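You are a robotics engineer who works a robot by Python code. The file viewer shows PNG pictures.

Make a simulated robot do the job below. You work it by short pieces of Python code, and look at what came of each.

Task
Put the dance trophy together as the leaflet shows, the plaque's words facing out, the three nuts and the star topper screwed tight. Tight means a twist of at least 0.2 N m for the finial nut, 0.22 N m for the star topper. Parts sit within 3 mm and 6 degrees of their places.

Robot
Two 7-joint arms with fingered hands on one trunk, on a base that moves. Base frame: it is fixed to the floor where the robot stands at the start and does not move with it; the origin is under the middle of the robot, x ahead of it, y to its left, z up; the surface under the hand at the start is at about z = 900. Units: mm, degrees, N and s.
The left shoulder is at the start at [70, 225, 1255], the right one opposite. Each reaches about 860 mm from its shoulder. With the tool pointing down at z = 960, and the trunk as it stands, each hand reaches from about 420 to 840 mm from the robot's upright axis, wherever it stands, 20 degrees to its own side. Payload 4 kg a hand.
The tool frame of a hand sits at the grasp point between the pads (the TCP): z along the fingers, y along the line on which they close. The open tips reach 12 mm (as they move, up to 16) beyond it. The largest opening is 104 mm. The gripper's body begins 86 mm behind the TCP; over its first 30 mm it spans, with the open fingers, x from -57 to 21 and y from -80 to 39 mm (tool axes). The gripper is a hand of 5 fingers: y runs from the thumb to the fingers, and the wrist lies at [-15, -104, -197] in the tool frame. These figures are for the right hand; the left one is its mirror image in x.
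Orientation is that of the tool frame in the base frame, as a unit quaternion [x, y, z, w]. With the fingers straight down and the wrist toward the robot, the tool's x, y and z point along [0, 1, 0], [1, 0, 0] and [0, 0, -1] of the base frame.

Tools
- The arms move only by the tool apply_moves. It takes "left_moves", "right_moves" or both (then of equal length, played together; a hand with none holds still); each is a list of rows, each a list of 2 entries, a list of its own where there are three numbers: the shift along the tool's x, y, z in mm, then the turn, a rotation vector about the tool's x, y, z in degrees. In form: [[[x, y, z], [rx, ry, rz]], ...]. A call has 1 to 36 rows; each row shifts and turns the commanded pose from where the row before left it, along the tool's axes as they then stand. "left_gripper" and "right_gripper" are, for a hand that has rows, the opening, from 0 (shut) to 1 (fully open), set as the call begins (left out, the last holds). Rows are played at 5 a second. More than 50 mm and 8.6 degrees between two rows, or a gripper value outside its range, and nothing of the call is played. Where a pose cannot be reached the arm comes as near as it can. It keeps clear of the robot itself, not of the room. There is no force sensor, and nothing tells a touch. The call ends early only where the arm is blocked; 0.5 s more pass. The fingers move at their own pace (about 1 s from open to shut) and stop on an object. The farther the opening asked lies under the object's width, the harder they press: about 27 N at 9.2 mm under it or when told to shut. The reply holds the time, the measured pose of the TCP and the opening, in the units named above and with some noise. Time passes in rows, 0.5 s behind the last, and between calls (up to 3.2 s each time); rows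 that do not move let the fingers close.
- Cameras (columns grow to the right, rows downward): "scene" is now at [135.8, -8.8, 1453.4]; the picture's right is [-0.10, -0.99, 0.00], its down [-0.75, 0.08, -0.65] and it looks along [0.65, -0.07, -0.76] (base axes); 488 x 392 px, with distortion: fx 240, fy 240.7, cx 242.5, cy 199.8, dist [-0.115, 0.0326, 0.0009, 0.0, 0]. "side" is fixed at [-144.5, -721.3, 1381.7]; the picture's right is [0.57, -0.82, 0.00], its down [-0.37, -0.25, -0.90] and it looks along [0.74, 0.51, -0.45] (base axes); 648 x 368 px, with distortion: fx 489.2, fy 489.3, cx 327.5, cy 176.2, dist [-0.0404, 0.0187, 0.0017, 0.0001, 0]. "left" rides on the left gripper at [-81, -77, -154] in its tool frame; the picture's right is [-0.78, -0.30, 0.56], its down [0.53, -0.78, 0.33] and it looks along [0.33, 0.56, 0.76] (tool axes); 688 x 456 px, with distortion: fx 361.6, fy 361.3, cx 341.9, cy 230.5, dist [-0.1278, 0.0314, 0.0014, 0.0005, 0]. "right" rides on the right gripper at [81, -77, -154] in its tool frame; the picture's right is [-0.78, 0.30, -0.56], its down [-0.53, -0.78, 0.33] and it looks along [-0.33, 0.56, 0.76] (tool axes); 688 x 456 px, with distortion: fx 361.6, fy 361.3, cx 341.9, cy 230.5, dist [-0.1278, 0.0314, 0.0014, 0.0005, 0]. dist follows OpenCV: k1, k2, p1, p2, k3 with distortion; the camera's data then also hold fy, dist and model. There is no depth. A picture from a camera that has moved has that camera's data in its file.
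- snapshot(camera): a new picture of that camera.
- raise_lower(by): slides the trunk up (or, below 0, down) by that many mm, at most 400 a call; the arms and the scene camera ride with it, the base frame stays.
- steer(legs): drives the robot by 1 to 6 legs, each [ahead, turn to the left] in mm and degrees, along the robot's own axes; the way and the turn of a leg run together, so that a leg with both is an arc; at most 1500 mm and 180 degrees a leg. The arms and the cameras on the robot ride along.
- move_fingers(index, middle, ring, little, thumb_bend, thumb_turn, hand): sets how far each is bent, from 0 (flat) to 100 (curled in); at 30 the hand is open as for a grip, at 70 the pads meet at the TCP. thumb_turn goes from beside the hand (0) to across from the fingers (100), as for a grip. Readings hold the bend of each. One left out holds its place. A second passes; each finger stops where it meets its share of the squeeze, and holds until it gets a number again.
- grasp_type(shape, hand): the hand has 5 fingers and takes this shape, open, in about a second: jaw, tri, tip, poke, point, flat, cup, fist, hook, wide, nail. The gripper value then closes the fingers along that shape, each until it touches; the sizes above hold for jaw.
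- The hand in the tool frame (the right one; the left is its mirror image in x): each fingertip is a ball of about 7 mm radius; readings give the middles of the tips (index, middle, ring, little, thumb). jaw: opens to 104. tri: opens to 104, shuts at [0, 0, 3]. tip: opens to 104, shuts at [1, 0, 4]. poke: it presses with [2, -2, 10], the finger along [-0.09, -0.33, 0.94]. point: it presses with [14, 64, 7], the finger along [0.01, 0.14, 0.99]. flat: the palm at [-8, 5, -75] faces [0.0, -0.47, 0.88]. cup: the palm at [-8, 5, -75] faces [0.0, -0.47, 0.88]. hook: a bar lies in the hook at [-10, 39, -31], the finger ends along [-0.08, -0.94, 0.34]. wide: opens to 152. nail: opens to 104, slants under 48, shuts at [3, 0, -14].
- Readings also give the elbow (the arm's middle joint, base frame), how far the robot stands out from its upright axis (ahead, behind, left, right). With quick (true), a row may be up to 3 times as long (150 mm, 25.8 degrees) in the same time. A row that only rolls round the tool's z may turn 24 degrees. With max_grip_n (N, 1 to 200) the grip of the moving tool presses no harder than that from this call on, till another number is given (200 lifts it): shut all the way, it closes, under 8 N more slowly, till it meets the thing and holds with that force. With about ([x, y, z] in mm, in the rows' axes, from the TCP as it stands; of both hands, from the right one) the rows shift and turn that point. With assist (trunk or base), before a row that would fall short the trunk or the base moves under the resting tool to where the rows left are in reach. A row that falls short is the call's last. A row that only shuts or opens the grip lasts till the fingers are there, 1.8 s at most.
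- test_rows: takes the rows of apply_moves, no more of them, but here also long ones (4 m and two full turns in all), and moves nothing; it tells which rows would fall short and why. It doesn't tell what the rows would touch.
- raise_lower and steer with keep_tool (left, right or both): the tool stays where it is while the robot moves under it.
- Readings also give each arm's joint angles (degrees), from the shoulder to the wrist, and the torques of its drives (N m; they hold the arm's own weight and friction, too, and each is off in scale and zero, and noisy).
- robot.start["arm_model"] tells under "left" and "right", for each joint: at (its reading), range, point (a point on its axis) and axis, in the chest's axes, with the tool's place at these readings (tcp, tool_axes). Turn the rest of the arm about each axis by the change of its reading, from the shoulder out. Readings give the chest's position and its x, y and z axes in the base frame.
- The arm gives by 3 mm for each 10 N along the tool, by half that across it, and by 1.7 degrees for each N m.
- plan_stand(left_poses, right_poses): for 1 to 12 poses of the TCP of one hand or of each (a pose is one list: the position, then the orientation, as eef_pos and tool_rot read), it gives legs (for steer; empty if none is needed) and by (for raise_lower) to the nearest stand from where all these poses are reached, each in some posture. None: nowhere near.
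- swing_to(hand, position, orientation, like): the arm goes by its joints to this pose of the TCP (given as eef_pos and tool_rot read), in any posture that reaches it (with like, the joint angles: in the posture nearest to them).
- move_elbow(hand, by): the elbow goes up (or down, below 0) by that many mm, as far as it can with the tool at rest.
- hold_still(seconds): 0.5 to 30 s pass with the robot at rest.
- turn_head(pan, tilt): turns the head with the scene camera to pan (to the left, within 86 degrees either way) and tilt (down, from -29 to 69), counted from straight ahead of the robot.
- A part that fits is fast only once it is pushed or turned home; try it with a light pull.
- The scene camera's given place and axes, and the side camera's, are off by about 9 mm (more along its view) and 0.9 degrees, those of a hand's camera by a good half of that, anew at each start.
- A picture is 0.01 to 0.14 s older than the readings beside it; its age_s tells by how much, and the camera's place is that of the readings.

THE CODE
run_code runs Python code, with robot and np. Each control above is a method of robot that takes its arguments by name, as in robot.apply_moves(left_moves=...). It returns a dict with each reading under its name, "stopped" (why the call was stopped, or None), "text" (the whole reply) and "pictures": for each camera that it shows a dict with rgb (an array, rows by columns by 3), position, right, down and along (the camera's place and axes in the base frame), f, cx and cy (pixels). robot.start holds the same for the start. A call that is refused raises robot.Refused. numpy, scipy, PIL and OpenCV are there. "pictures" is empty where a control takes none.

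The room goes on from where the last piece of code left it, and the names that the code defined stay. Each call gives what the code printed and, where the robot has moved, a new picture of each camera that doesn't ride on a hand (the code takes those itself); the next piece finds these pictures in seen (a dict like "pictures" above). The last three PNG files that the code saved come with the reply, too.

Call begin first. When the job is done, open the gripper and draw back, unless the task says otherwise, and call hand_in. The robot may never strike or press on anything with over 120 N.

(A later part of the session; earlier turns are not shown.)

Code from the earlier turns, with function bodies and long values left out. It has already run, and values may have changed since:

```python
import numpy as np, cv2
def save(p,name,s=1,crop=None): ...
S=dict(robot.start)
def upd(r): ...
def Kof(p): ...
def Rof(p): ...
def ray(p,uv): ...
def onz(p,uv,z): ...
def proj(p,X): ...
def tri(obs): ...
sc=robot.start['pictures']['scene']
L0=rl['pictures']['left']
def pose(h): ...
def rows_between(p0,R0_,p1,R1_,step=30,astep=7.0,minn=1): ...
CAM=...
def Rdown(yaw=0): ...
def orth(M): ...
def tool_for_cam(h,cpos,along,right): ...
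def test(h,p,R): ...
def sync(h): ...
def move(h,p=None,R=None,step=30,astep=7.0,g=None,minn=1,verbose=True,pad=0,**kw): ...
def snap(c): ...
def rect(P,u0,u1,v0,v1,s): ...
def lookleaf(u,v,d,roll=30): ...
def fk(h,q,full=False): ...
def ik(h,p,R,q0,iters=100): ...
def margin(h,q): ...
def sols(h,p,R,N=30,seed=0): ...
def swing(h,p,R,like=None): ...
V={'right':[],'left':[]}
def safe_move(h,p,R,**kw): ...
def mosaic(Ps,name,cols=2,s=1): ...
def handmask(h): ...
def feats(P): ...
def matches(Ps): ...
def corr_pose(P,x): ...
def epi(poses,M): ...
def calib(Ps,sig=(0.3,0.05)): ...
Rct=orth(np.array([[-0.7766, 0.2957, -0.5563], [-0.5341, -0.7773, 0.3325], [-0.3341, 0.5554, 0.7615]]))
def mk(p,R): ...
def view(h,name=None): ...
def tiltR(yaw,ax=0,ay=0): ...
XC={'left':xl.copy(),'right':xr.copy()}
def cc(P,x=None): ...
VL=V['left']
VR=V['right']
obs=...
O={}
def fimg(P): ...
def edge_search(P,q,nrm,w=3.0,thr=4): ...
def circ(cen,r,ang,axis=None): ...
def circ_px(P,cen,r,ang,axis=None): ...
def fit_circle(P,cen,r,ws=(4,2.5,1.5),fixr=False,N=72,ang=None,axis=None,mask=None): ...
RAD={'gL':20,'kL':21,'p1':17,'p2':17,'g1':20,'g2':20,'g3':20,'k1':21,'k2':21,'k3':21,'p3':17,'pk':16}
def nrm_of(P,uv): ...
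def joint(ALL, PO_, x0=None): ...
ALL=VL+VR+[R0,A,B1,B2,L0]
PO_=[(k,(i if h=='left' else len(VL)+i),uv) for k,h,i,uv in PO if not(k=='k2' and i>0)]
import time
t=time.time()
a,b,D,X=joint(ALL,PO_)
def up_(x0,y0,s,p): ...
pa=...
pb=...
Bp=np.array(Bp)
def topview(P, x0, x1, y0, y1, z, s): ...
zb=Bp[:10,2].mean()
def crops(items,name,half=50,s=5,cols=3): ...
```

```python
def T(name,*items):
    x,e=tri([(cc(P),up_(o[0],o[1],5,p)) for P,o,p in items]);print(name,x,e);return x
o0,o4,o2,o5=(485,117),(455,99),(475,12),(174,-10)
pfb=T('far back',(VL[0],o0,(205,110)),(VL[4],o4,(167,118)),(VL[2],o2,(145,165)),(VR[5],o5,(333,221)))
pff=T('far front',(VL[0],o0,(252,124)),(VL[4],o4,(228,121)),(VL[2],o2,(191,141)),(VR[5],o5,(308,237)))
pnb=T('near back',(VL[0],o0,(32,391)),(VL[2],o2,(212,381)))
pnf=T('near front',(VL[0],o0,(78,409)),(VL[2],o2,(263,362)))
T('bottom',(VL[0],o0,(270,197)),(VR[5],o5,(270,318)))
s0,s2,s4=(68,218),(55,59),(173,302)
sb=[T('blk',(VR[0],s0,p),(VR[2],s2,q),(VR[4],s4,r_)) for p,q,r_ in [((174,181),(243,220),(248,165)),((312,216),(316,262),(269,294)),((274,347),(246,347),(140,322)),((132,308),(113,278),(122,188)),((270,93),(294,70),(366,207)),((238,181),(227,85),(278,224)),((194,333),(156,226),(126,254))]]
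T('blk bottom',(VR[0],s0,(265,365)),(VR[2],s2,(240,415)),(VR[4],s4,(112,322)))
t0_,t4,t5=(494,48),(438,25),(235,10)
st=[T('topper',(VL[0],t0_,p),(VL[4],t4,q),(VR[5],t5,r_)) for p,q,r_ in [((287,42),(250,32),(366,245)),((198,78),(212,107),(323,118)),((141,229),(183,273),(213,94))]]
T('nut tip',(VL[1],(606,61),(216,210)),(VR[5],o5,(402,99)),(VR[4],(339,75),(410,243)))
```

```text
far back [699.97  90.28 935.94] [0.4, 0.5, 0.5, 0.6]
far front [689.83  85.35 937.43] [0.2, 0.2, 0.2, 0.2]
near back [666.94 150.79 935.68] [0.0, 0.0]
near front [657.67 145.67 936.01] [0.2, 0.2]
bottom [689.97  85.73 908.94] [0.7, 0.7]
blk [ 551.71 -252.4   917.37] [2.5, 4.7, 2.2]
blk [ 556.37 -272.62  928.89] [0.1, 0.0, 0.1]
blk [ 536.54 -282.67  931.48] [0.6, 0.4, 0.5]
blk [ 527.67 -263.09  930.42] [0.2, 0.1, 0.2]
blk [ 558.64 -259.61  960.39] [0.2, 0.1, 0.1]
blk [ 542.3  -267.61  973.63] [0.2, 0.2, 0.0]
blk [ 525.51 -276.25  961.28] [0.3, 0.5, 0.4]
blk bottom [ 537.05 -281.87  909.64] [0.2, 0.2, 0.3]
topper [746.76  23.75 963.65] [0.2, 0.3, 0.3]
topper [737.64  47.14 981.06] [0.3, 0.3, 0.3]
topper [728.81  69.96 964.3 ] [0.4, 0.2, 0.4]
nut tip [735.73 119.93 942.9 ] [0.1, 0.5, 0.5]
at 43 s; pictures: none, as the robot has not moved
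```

```python
O['plq']=np.array([678.6,118.0,936.3]);O['ss']=np.array([542.1,-267.7,973.6]);O['top']=np.array([737.7,47.0,981.]);O['nL']=np.array([735.7,119.9,942.9])
ZT=908.5
safe_move('left',[520,80,1150],Rdown(0))
for shp in ('tip','nail','tri'):
    r=upd(robot.grasp_type(shape=shp,hand='left'));print(shp,S['left_gripper_width'],S['left_bend'],S['left_fingertips'])
    for g in (0.5,0.3,0.1,0):
        move('left',g=g,verbose=False);print('  ',g,S['left_gripper_width'],S['left_bend'],S['left_fingertips'])
p,R=tool_for_cam('right',[500,-260,1230],[0.5,1,-0.25],[1,-0.5,0.5])
print(p,R.T,test('right',p,R))
```

```text
left at [ 518.1   82.1 1149.6] err [-1.9  2.1 -0.4] [-0.08  0.08 -0.16] w 96.1 t 45.3
tip 93.3 [33.0, 93.0, 96.0, 97.0, 32.0, 95.0] [[-0.8, 53.8, 3.7], [9.0, -3.9, -48.1], [25.7, -8.1, -55.6], [36.4, -8.7, -61.3], [-3.9, -56.3, 2.7]]
   0.5 51.8 [50.0, 93.0, 95.0, 96.0, 49.0, 100.0] [[-0.1, 32.1, 3.7], [8.2, -3.9, -47.1], [24.5, -6.7, -55.2], [36.8, -7.8, -61.8], [0.1, -33.8, 3.3]]
   0.3 29.0 [58.0, 93.0, 95.0, 96.0, 58.0, 100.0] [[-0.4, 21.1, 4.0], [8.2, -3.9, -47.1], [24.5, -6.7, -55.2], [36.0, -8.1, -62.6], [0.2, -24.0, 2.9]]
   0.1 11.5 [71.0, 94.0, 97.0, 98.0, 65.0, 100.0] [[-1.7, 5.0, 1.8], [9.5, -4.1, -49.1], [25.2, -7.5, -58.0], [36.4, -8.4, -64.5], [-1.1, -6.6, 0.5]]
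   0 0.0 [70.0, 95.0, 96.0, 98.0, 70.0, 100.0] [[-1.7, 4.2, 3.7], [9.4, -3.7, -49.6], [25.2, -7.5, -58.0], [36.4, -8.4, -64.5], [1.2, -3.8, 2.5]]
nail 94.4 [32.0, 93.0, 96.0, 97.0, 33.0, 98.0] [[0.1, 55.8, 3.4], [8.9, -3.8, -47.8], [24.5, -7.1, -55.3], [36.6, -7.5, -62.4], [0.3, -53.6, 2.6]]
   0.5 52.6 [57.0, 93.0, 95.0, 96.0, 38.0, 100.0] [[0.4, 33.7, -11.2], [9.4, -4.6, -47.8], [24.5, -7.1, -55.3], [36.6, -7.5, -62.4], [0.2, -35.3, -10.8]]
   0.3 31.5 [70.0, 93.0, 95.0, 96.0, 50.0, 100.0] [[-1.7, 22.9, -12.4], [9.4, -4.6, -47.8], [24.4, -6.7, -55.4], [36.4, -8.5, -62.3], [-2.1, -24.3, -14.9]]
   0.1 9.7 [74.0, 93.0, 95.0, 96.0, 50.0, 100.0] [[-4.1, 12.4, -12.8], [9.4, -4.6, -47.8], [24.4, -6.7, -55.4], [36.9, -8.0, -62.5], [-2.7, -13.1, -15.3]]
   0 0.0 [76.0, 94.0, 96.0, 97.0, 51.0, 100.0] [[-4.2, 4.0, -14.3], [9.6, -4.0, -48.2], [24.7, -6.5, -55.7], [36.1, -7.9, -62.9], [-2.1, -7.2, -14.8]]
tri 94.4 [34.0, 34.0, 95.0, 97.0, 33.0, 98.0] [[-7.5, 52.7, 3.5], [7.9, 53.5, 3.9], [24.8, -8.5, -55.8], [36.1, -7.9, -62.9], [-1.0, -54.8, 3.0]]
   0.5 50.6 [50.0, 50.0, 95.0, 96.0, 50.0, 100.0] [[-7.4, 32.4, 4.3], [8.9, 33.2, 4.1], [24.9, -7.2, -54.8], [36.9, -7.4, -62.4], [0.1, -34.1, 3.2]]
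   0.3 32.4 [58.0, 58.0, 95.0, 96.0, 57.0, 100.0] [[-7.9, 23.0, 4.8], [8.4, 22.4, 3.8], [24.9, -7.2, -54.8], [35.7, -8.3, -62.3], [-0.2, -24.1, 3.0]]
   0.1 9.1 [66.0, 66.0, 95.0, 96.0, 67.0, 100.0] [[-8.1, 11.9, 4.3], [9.2, 12.3, 3.4], [24.4, -7.0, -55.6], [37.2, -8.1, -62.2], [0.2, -14.0, 2.9]]
   0 0.1 [71.0, 71.0, 96.0, 97.0, 70.0, 100.0] [[-9.4, 4.1, 4.5], [9.3, 4.3, 3.2], [24.4, -7.0, -55.6], [36.6, -8.1, -63.0], [0.9, -3.9, 1.6]]
[ 591.11 -109.19 1158.14] [[-0.96  0.16  0.25]
 [ 0.29  0.66  0.69]
 [-0.06  0.73 -0.68]] every row is in reach
right fingertips at the last pose, as now bent (base frame): [[586.0, -154.0, 1196.0], [600.0, -157.0, 1190.0], [614.0, -165.0, 1189.0], [626.0, -170.0, 1188.0], [578.0, -108.0, 1189.0]]
at 65 s; pictures: scene, side
```

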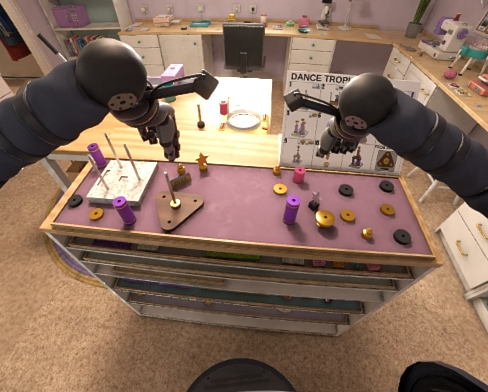

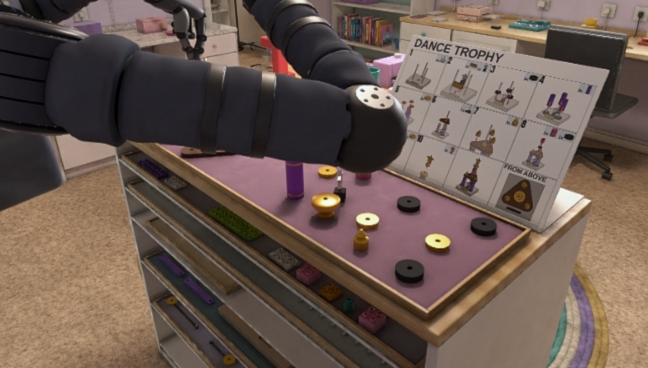

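```python
def snapv(h):
    P=view(h)
    Rt=Rof(P).T@RCT[h];tc=P['position']-Rt@CAM[h][0]
    P['dx']=np.r_[Rof(P)@(0.4*(P['tp']-tc)),0,0,0]
    P['TR']=orth(Rt);P['TP']=tc+0.4*(P['tp']-tc)
    return P
RCT={'right':Rct,'left':orth(np.array([[-0.7752, -0.2975, 0.5573], [0.5367, -0.7754, 0.3326], [0.3333, 0.557, 0.7607]]))}
for h in ('left','right'):
    Ms=[Rof(P)@P['tR'] for P in V[h]]; RCT[h]=orth(np.mean(Ms,0)); print(np.round(RCT[h],4), np.mean([P['tR'].T@(P['position']-P['tp']) for P in V[h]],0))
RCT['right']=orth(np.mean([RCT['right'],RCT['left']*np.array([[1,-1,-1],[-1,1,1],[-1,1,1]])],0));RCT['left']=RCT['right']*np.array([[1,-1,-1],[-1,1,1],[-1,1,1]])
move('left',g=0.4)
move('right',p,R)
Pr=snapv('right');Pl=snapv('left')
def mark(P,Xs,s=2,col=(0,255,0),im=None):
    if im is None: im=cv2.resize(P['rgb'],None,fx=s,fy=s,interpolation=cv2.INTER_CUBIC)
    for u,v in proj(cc(P) if 'hand' in P else P,Xs): cv2.circle(im,(int(((u+.5)*s-.5)*16),int(((v+.5)*s-.5)*16)),32,col,-1,cv2.LINE_AA,4)
    return im
pl,Rl=pose('left');tips=np.array(S['left_fingertips'])@Rl.T+pl
grid=np.array([[0,y,z] for y in range(-100,81,20) for z in range(-160,21,20)])@Rl.T+pl
save(mark(Pr,tips,2,(255,0,0),mark(Pr,grid)),'a.png');save(mark(Pl,tips,2,(255,0,0)),'b.png')
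```

```text
[[-0.78 -0.3   0.56]
 [ 0.54 -0.78  0.33]
 [ 0.33  0.56  0.76]] [ -81.35  -77.25 -154.44]
[[-0.78  0.3  -0.56]
 [-0.53 -0.78  0.33]
 [-0.33  0.56  0.76]] [  81.06  -77.01 -154.02]
left at [ 518.5   82.  1149.6] err [-1.5  2.  -0.4] [-0.08  0.08  0.  ] w 38.0 t 66.0
right at [ 590.6 -108.4 1157.9] err [-0.51  0.79 -0.24] [0.27 0.15 0.66] w 96.2 t 69.7
at 70 s; pictures: scene, side, a.png, b.png
```

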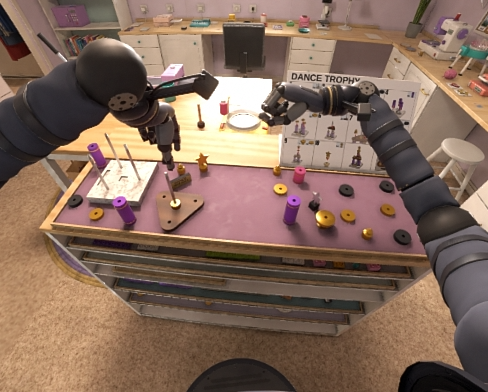

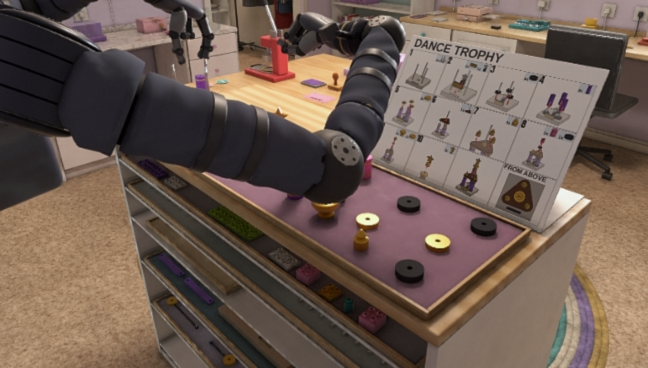

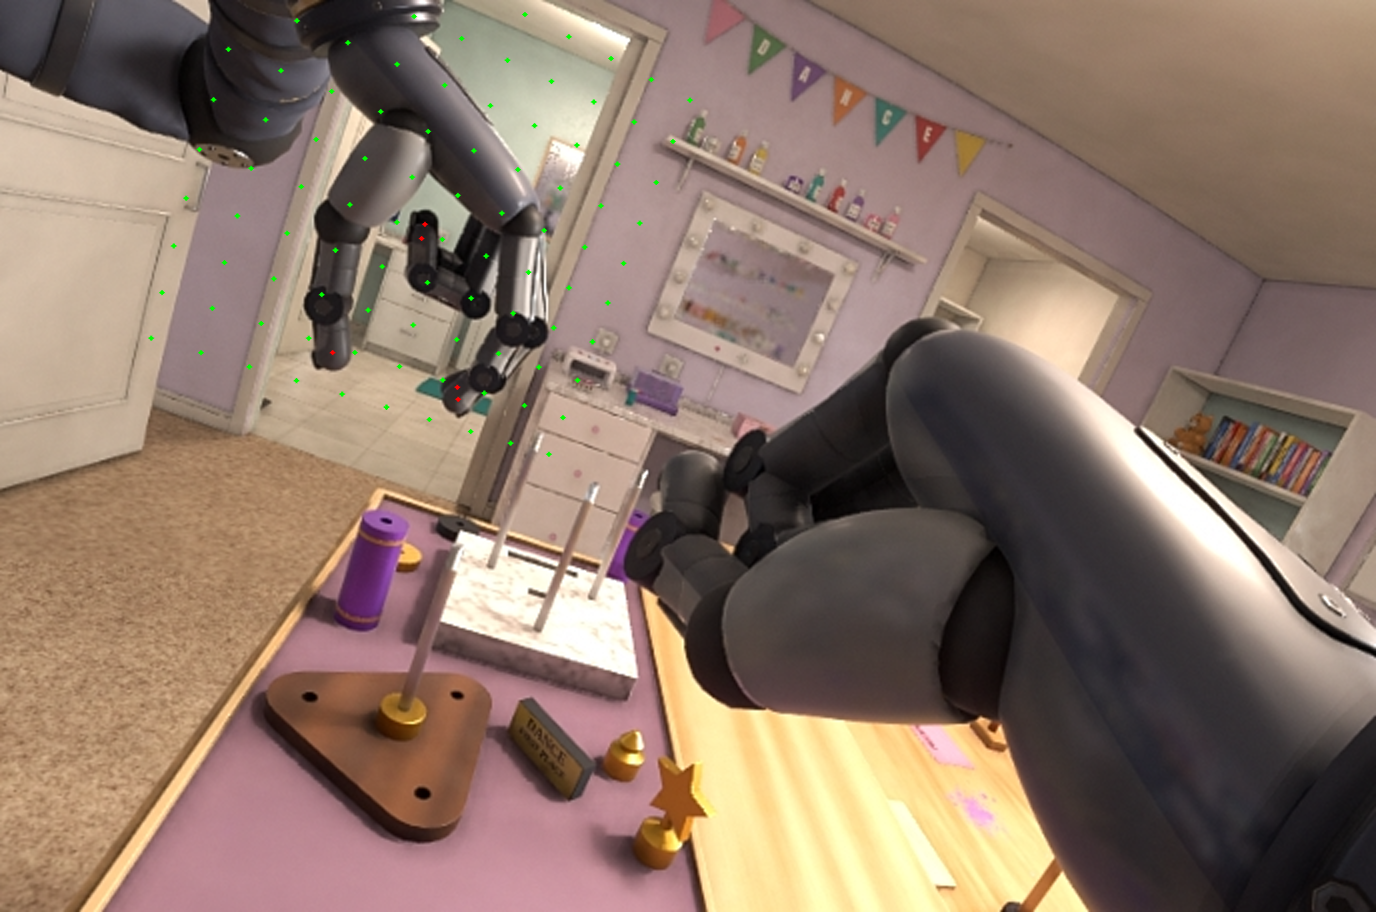

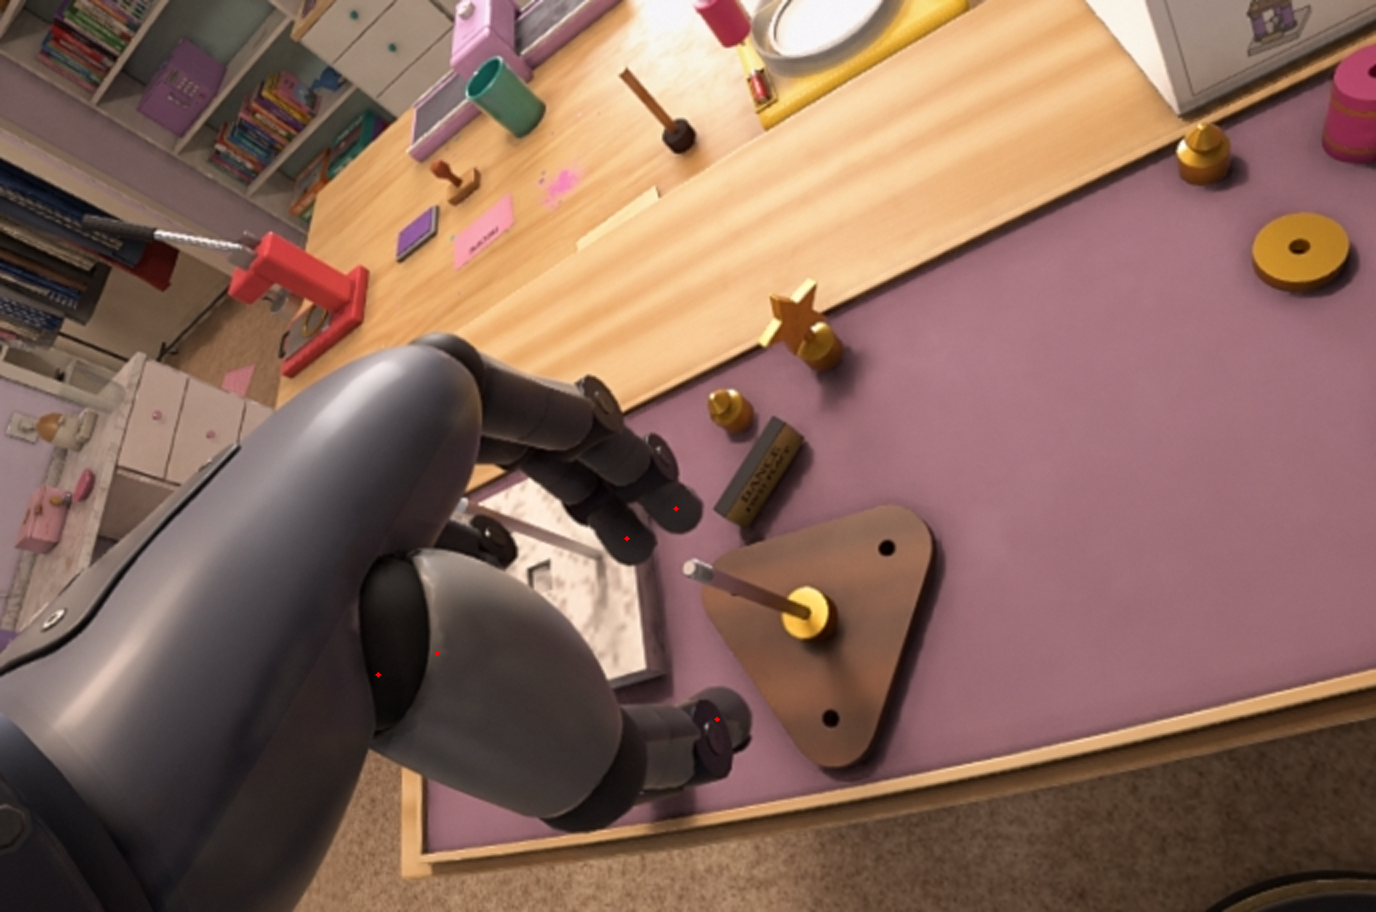

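```python
def planeview(P,o,e1,e2,u0,u1,v0,v1,s,grid=20):
    uu,vv=np.meshgrid(np.arange(u0,u1,1/s),np.arange(v0,v1,1/s))
    q=proj(cc(P) if 'hand' in P else P,np.array(o)+uu.reshape(-1,1)*e1+vv.reshape(-1,1)*e2).astype(np.float32)
    im=cv2.remap(P['rgb'],q[:,0].reshape(uu.shape),q[:,1].reshape(uu.shape),cv2.INTER_CUBIC)
    if grid:
        ov=im.copy()
        for u in np.arange(np.ceil(u0/grid)*grid,u1,grid):
            x=int(round((u-u0)*s));cv2.line(ov,(x,0),(x,im.shape[0]),(0,255,0),1);cv2.putText(im,'%d'%u,(x+2,12),0,0.4,(0,255,0),1)
        for v in np.arange(np.ceil(v0/grid)*grid,v1,grid):
            y=int(round((v-v0)*s));cv2.line(ov,(0,y),(im.shape[1],y),(0,255,0),1);cv2.putText(im,'%d'%v,(2,y-2),0,0.4,(0,255,0),1)
        im=cv2.addWeighted(im,0.7,ov,0.3,0)
    return im
save(planeview(Pr,pl,Rl[:,1],Rl[:,2],-110,80,-170,30,5),'a.png')
```

```text
at 70 s; pictures: a.png
```

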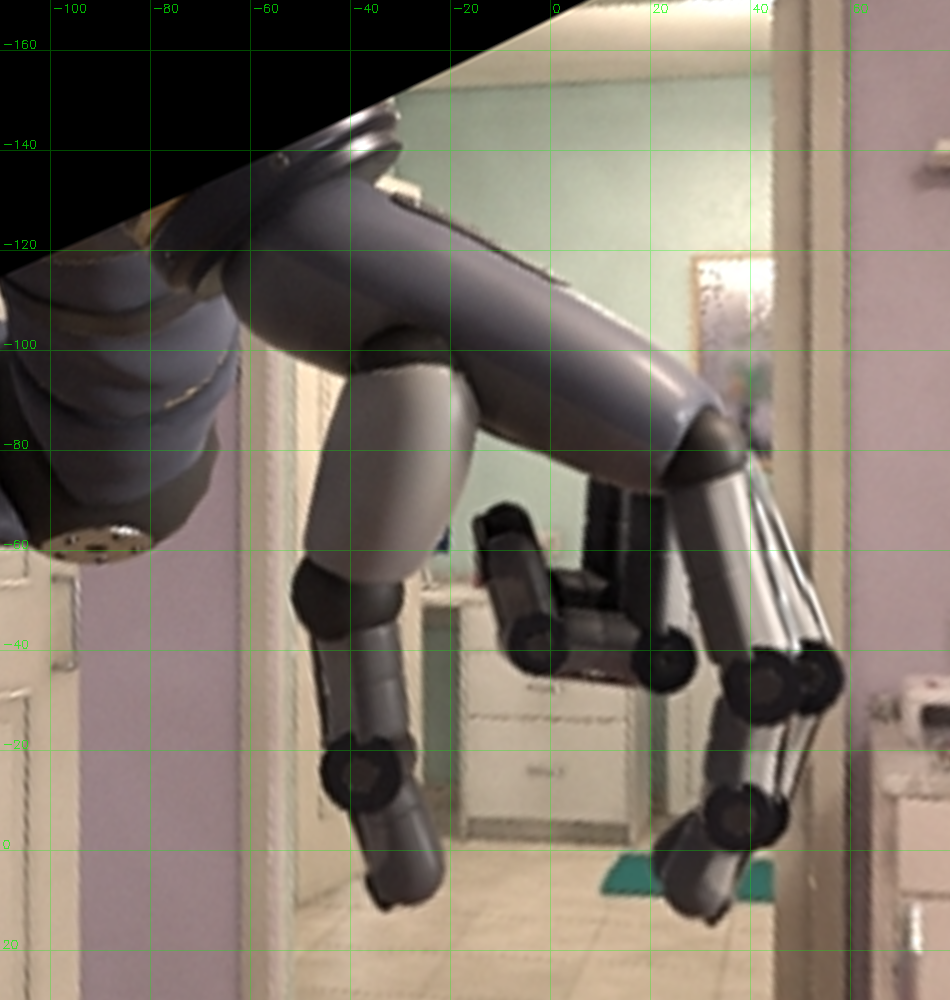

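```python
move('right',[480,-230,1170],Rdown(10))
move('left',[480,230,1170],Rdown(-10))
print(S['right_elbow'],S['left_elbow'],S['stands out'])
for uv in [(122/3,687/3),(720/3,741/3),(1328/3,793/3)]:
    x=onz(sc,uv,905);print(x,x[0]*0.983-x[1]*0.182)
Q=cc(VL[0])
for uv in [(273,434),(500,407),(680,368)]:
    x=onz(Q,uv,905);print(x,x[0]*0.983-x[1]*0.182)
upd(robot.turn_head(pan=60,tilt=65));save(snap('scene'),'a.png',2)
upd(robot.turn_head(pan=0,tilt=69));save(snap('scene'),'b.png',2)
upd(robot.turn_head(pan=0,tilt=45))
```

```text
right at [ 479.2 -230.3 1170.2] err [-0.8 -0.3  0.2] [-0.18  0.15 -0.02] w 96.2 t 72.5
left at [ 479.8  232.1 1170.1] err [-0.2  2.1  0.1] [ 0.    0.   -0.14] w 38.0 t 74.3
[244.5, -506.0, 1232.4] [237.2, 509.1, 1237.8] [545.0, 270.0, 584.0, 582.0]
[555.39 542.4  905.  ] 447.22651499924797
[447.05 -34.13 905.  ] 445.6606364827501
[ 332.82 -555.14  905.  ] 428.2017879060666
[556.02 522.66 905.  ] 451.4484723108497
[491.82 247.2  905.  ] 438.4723962763155
[463.78 104.44 905.  ] 436.89229875123647
at 79 s; pictures: scene, side, a.png, b.png
```

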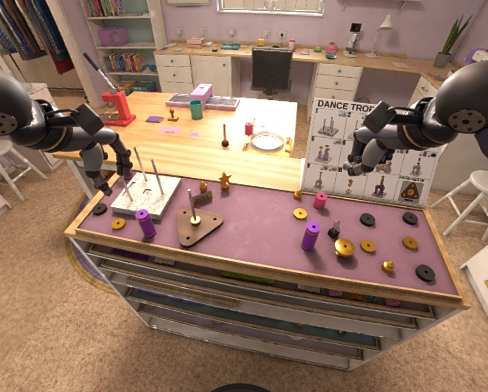

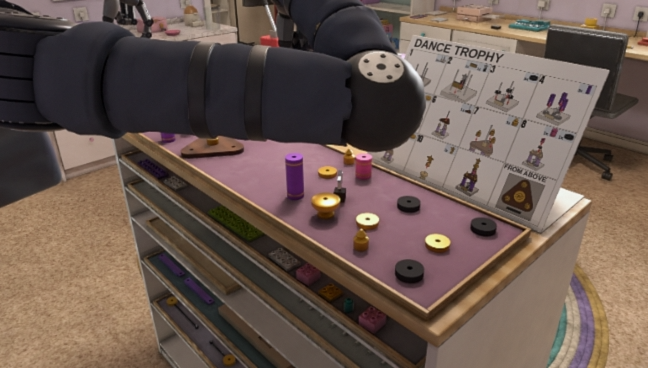

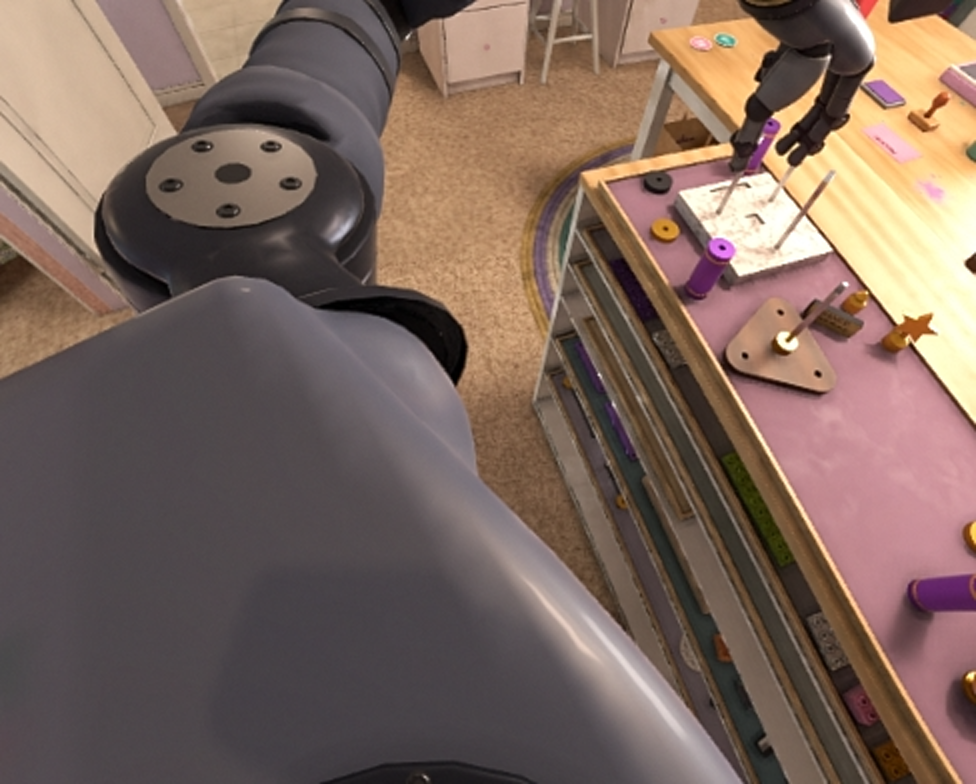

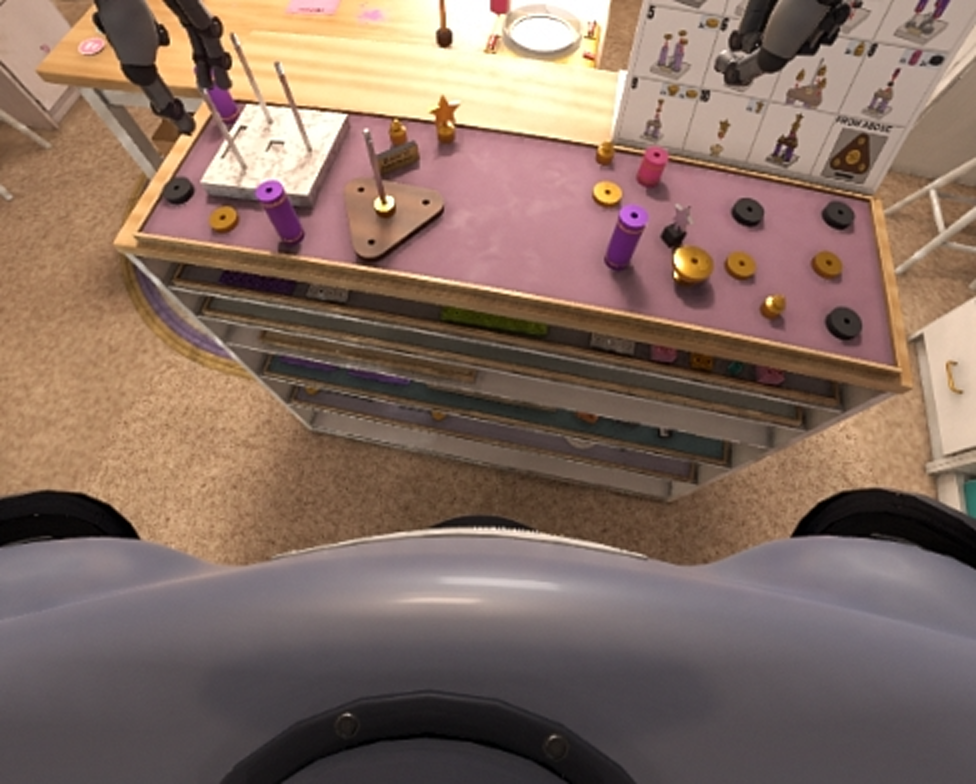

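```python
move('right',[440,-230,1190],Rdown(10),verbose=False)
move('left',[440,230,1190],Rdown(-10),verbose=False)
r=upd(robot.steer(legs=[[0,55],[240,0],[0,-55]]));print(r['stopped']);print(r['text'])
sync('left');sync('right')
```

```text
None
time_s: 87.5
left_eef_pos: [580.1, 427.0, 1187.9]
left_tool_rot: [0.768, 0.64, 0.0, 0.0]
left_gripper_width: 38.0
left_shape: tri
left_bend: [53.0, 54.0, 95.0, 96.0, 55.0, 100.0]
left_fingertips: [[-8.2, 28.4, 4.5], [9.0, 28.5, 3.4], [25.5, -7.7, -55.4], [37.1, -8.1, -61.5], [-0.1, -28.9, 3.0]]
left_joint angles: [80.1, 64.7, -50.0, 131.3, 77.2, -94.0, 50.9]
left_joint torques: [7.44, 0.56, 5.65, -0.15, -0.6, 0.66, 0.04]
left_elbow: [363.6, 712.5, 1245.1]
right_eef_pos: [577.4, -35.0, 1190.2]
right_tool_rot: [0.643, 0.766, -0.003, 0.001]
right_gripper_width: 96.2
right_shape: fist
right_bend: [100.0, 100.0, 100.0, 100.0, 85.0, 85.0]
right_fingertips: [[5.7, -5.6, -57.5], [-10.8, -6.9, -56.8], [-25.1, -8.4, -62.6], [-37.7, -10.4, -67.1], [18.5, 18.5, -19.5]]
right_joint angles: [79.1, 63.5, -48.5, 131.2, 76.8, -95.4, 50.8]
right_joint torques: [11.36, 1.55, 5.37, -0.2, -0.51, 0.43, -0.04]
right_elbow: [366.1, -318.6, 1241.1]
trunk travel left (down, up): [-754.0, 186.0]
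robot x, y, heading: [138.4, 198.3, -0.1]
stands out: [506.0, 270.0, 592.0, 588.0]
chest position: [137.9, 197.8, 1258.6]
chest axes: [[1.0, -0.0051, -0.0001], [0.0051, 1.0, -0.0006], [0.0001, 0.0006, 1.0]]
head pan, tilt: [0.1, 45.1]
at 88 s; pictures: scene, side
```

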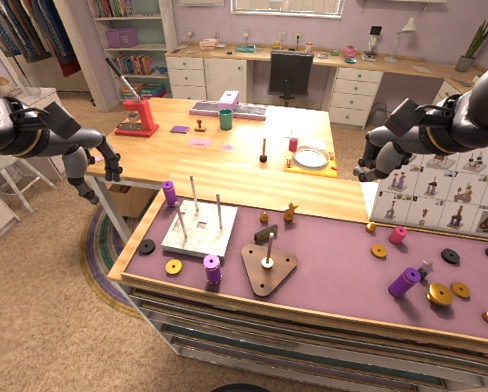

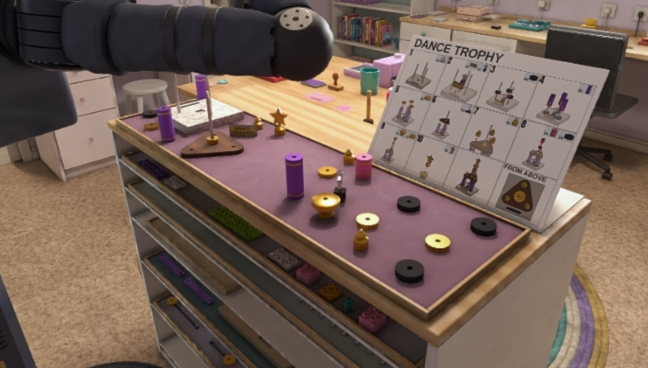

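```python
move('left',[640,400,1150],Rdown(-15),pad=1);move('right',[600,-40,1150],Rdown(40),pad=1)
Pl=snapv('left');Pr=snapv('right')
for P,ks in ((Pl,('gL','kL','p1','p2','d1')),(Pr,('d1','d2','d3','p1','gL','g1'))):
    for k in ks:
        f=fit_circle(cc(P),O[k],RAD.get(k,4.65),ws=(5,3,1.5))
        if f: print(P['hand'],k,f['c']-O[k],round(f['r'],2),f['inl'])
mosaic([mark(Pl,np.array(list(O.values())),1),mark(Pr,np.array(list(O.values())),1)],'a.png')
def yawrange(h,p,R0f=Rdown,mg=3):
    out=[]
    for yaw in range(-180,180,15):
        s=sols(h,np.array(p,float),R0f(yaw),N=8)
        s=[q for q in s if margin(h,q).min()>mg and fk(h,q,True)[2][3][2]>1050]
        if s: out.append(yaw)
    return out
for h,p in (('left',[679,118,932]),('right',[679,118,932]),('left',[712,362,955]),('left',[698,297,985]),('right',[698,297,985]),('right',[600,-40,932]),('left',[600,-40,932])):
    print(h,p,yawrange(h,p))
```

```text
left at [ 639.   398.4 1151.4] err [-1.  -1.6  1.4] [ 0.07 -0.09 -0.02] w 38.2 t 88.7
right at [ 599.3  -39.3 1150.6] err [-0.7  0.7  0.6] [ 0.42 -0.19  0.2 ] w 96.2 t 90.3
left gL [ 0.24 -0.52  0.  ] 20.01 73
left kL [ 0.15 -0.61  0.  ] 21.85 54
left p1 [ 0.31 -0.25  0.  ] 16.96 43
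left p2 [ 0.03 -0.04  0.  ] 16.87 55
left d1 [ 0.42 -0.32  0.  ] 4.62 73
right d1 [0.51 0.47 0.  ] 4.56 73
right d2 [0.21 0.14 0.  ] 4.67 73
right d3 [0.3  0.47 0.  ] 4.69 73
right p1 [0.56 1.14 0.  ] 16.96 68
right gL [0.46 1.32 0.  ] 19.84 67
right g1 [-0.3  -0.64  0.  ] 20.21 21
left [679, 118, 932] [-150, -135, -120, -105, -90, -75, -60, -45, -30, -15, 0, 15, 45, 60, 75]
right [679, 118, 932] [-180, -165, -75, -60, -30, -15, 0, 15, 30, 45, 75, 90, 105, 120, 135, 150, 165]
code7:26: RuntimeWarning: divide by zero encountered in scalar divide
  dq*=min(1,20/np.abs(dq).max());q=np.clip(q+dq,rg[:,0],rg[:,1])
left [712, 362, 955] [-180, -165, -150, -135, -120, -105, -90, -75, -60, -30, -15, 0, 15, 30, 45, 60, 75]
left [698, 297, 985] [-180, -165, -150, -135, -120, -105, -90, -75, -60, -45, -30, -15, 0, 15, 30, 45, 60, 75, 165]
right [698, 297, 985] [-45, -30, -15, 0, 15, 30, 45, 75, 90, 105, 120, 135]
right [600, -40, 932] [-180, -90, -75, -60, -45, -30, -15, 0, 15, 30, 45, 60, 75, 90, 105, 120, 135, 150, 165]
left [600, -40, 932] [-105, -90, -60, -45, -30, -15]
at 90 s; pictures: scene, side, a.png
```

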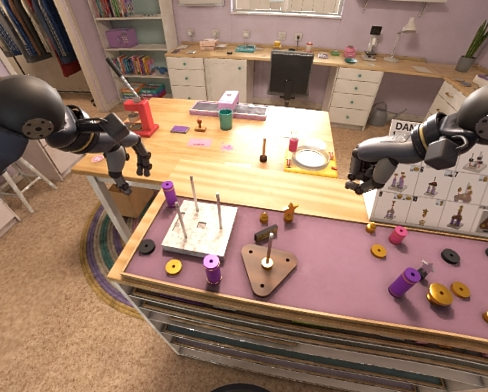

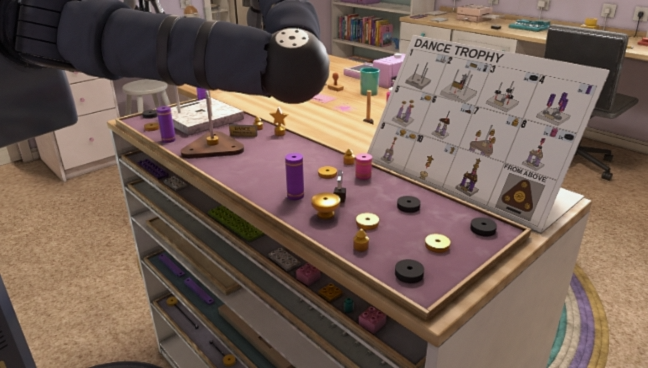

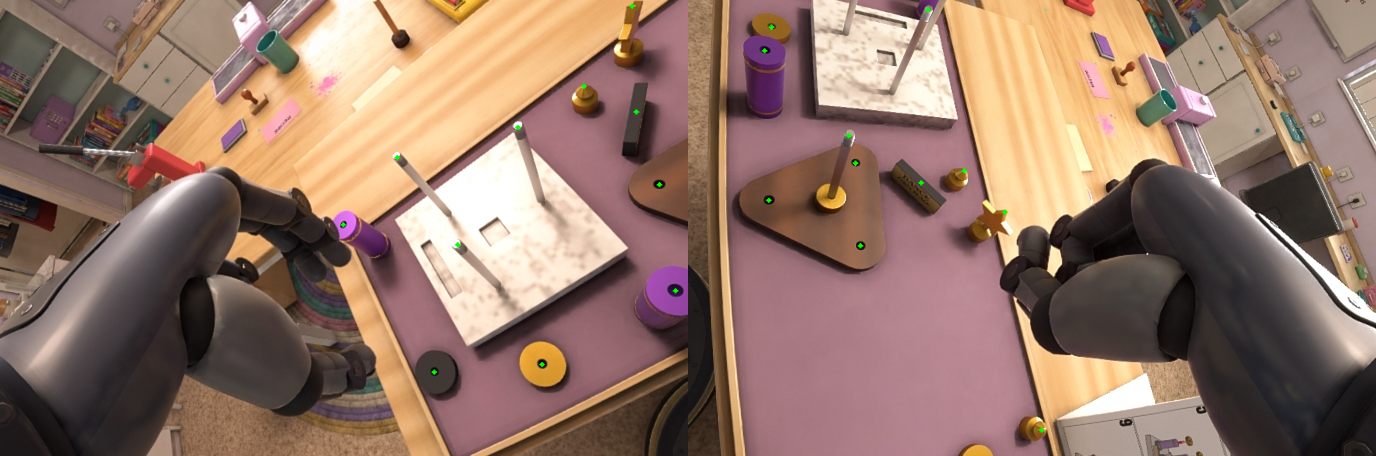

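```python
def caps(a,b,ra,rb=None,step=5):
    a=np.array(a,float);b=np.array(b,float);rb=ra if rb is None else rb
    n=max(2,int(np.linalg.norm(b-a)/step)+1);t=np.linspace(0,1,n)[:,None]
    return np.c_[a+(b-a)*t,ra+(rb-ra)*t]
def hand_model(h,w,shape='tri'):
    ty=w/2+8.5;L=[]
    k=(ty-28.5)
    mcp=(0,-40-0.42*k,-50);ip=(0,-38-0.8*k,-16)
    L+=[caps((-3,-28,-92),(-2,mcp[1]+3,-62),17,15),caps(mcp,ip,11,9),caps(ip,(0,-ty,3),9,8)]
    def ext(x0,x1,dy): return [caps((x0,31,-80),((x0+x1)/2,44+dy+0.42*k,-34),9,8.5),caps(((x0+x1)/2,44+dy+0.42*k,-34),(x1,38+dy/2+0.75*k,-7),8.5,8),caps((x1,38+dy/2+0.75*k,-7),(x1,ty,4),8,7.5)]
    def curl(x0,x1,dy,dz): return [caps((x0,28+dy,-82+dz/3),((x0+x1)/2,25+dy,-35+dz),9,8.5),caps(((x0+x1)/2,25+dy,-35+dz),(x1,-2,-39+dz*0.8),8.5,8),caps((x1,-2,-39+dz*0.8),(x1,-8,-56+dz*0.7),8,7.5)]
    if shape=='tri': L+=ext(-13,-8,0)+ext(8,8.5,6)
    else: L+=ext(-13,0,0)+curl(8,9,4,5)
    L+=curl(28,25,0,0)+curl(47,37,-8,-10)
    for x in np.arange(-10,46,6.1):
        L.append(caps((x,24-max(0,x-20)*0.3,-85-max(0,x-20)*0.15),(15+(x-17)*0.6,-48,-117),12,19))
    L+=[caps((15,-64,-135),(15,-104,-197),34,45)]
    L+=[np.array([[-88,-88,-169,27.]]),caps((-88,-88,-180),(-10,-75,-175),12)]
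    M=np.vstack(L)
    if h=='right': M[:,0]*=-1
    return M
def draw_model(P,M,p,R,s=2,im=None):
    if im is None: im=cv2.resize(P['rgb'],None,fx=s,fy=s,interpolation=cv2.INTER_CUBIC)
    Q=cc(P) if 'hand' in P else P
    W=M[:,:3]@R.T+p;m=np.zeros(im.shape[:2],np.uint8)
    for x,r_ in zip(W,M[:,3]):
        d=x-Q['position'];D=np.linalg.norm(d);d/=D
        if d@Q['along']<0.3: continue
        q=proj(Q,circ(x,r_,np.linspace(0,6.28,20),d))
        cv2.fillPoly(m,[((q+.5)*s-.5).astype(np.int32)],255)
    cs,_=cv2.findContours(m,cv2.RETR_LIST,cv2.CHAIN_APPROX_NONE);cv2.drawContours(im,cs,-1,(0,255,0),1);return im
move('left',[640,330,1130],Rdown(-50))
p,R=tool_for_cam('right',[580,-70,1270],[0.5,1,-0.15],[1,-0.5,0.4]);safe_move('right',p,R,pad=1)
Pr=snapv('right');pl,Rl=pose('left');save(draw_model(Pr,hand_model('left',38),pl,Rl),'a.png')
move('left',[640,330,1130],Rdown(10),pad=1)
Pr=snapv('right');pl,Rl=pose('left');save(draw_model(Pr,hand_model('left',38),pl,Rl),'b.png')
```

```text
left at [ 639.5  328.3 1132.1] err [-0.5 -1.7  2.1] [-0.07 -0.15 -0.01] w 38.2 t 91.7
right at [ 673.9   86.2 1212.7] err [ 2.41 -0.49 -0.  ] [0.1  0.2  0.03] w 96.2 t 94.1
left at [ 638.6  328.9 1131.1] err [-1.4 -1.1  1.1] [-0.07 -0.09  0.23] w 38.2 t 96.5
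at 96 s; pictures: scene, side, a.png, b.png
```

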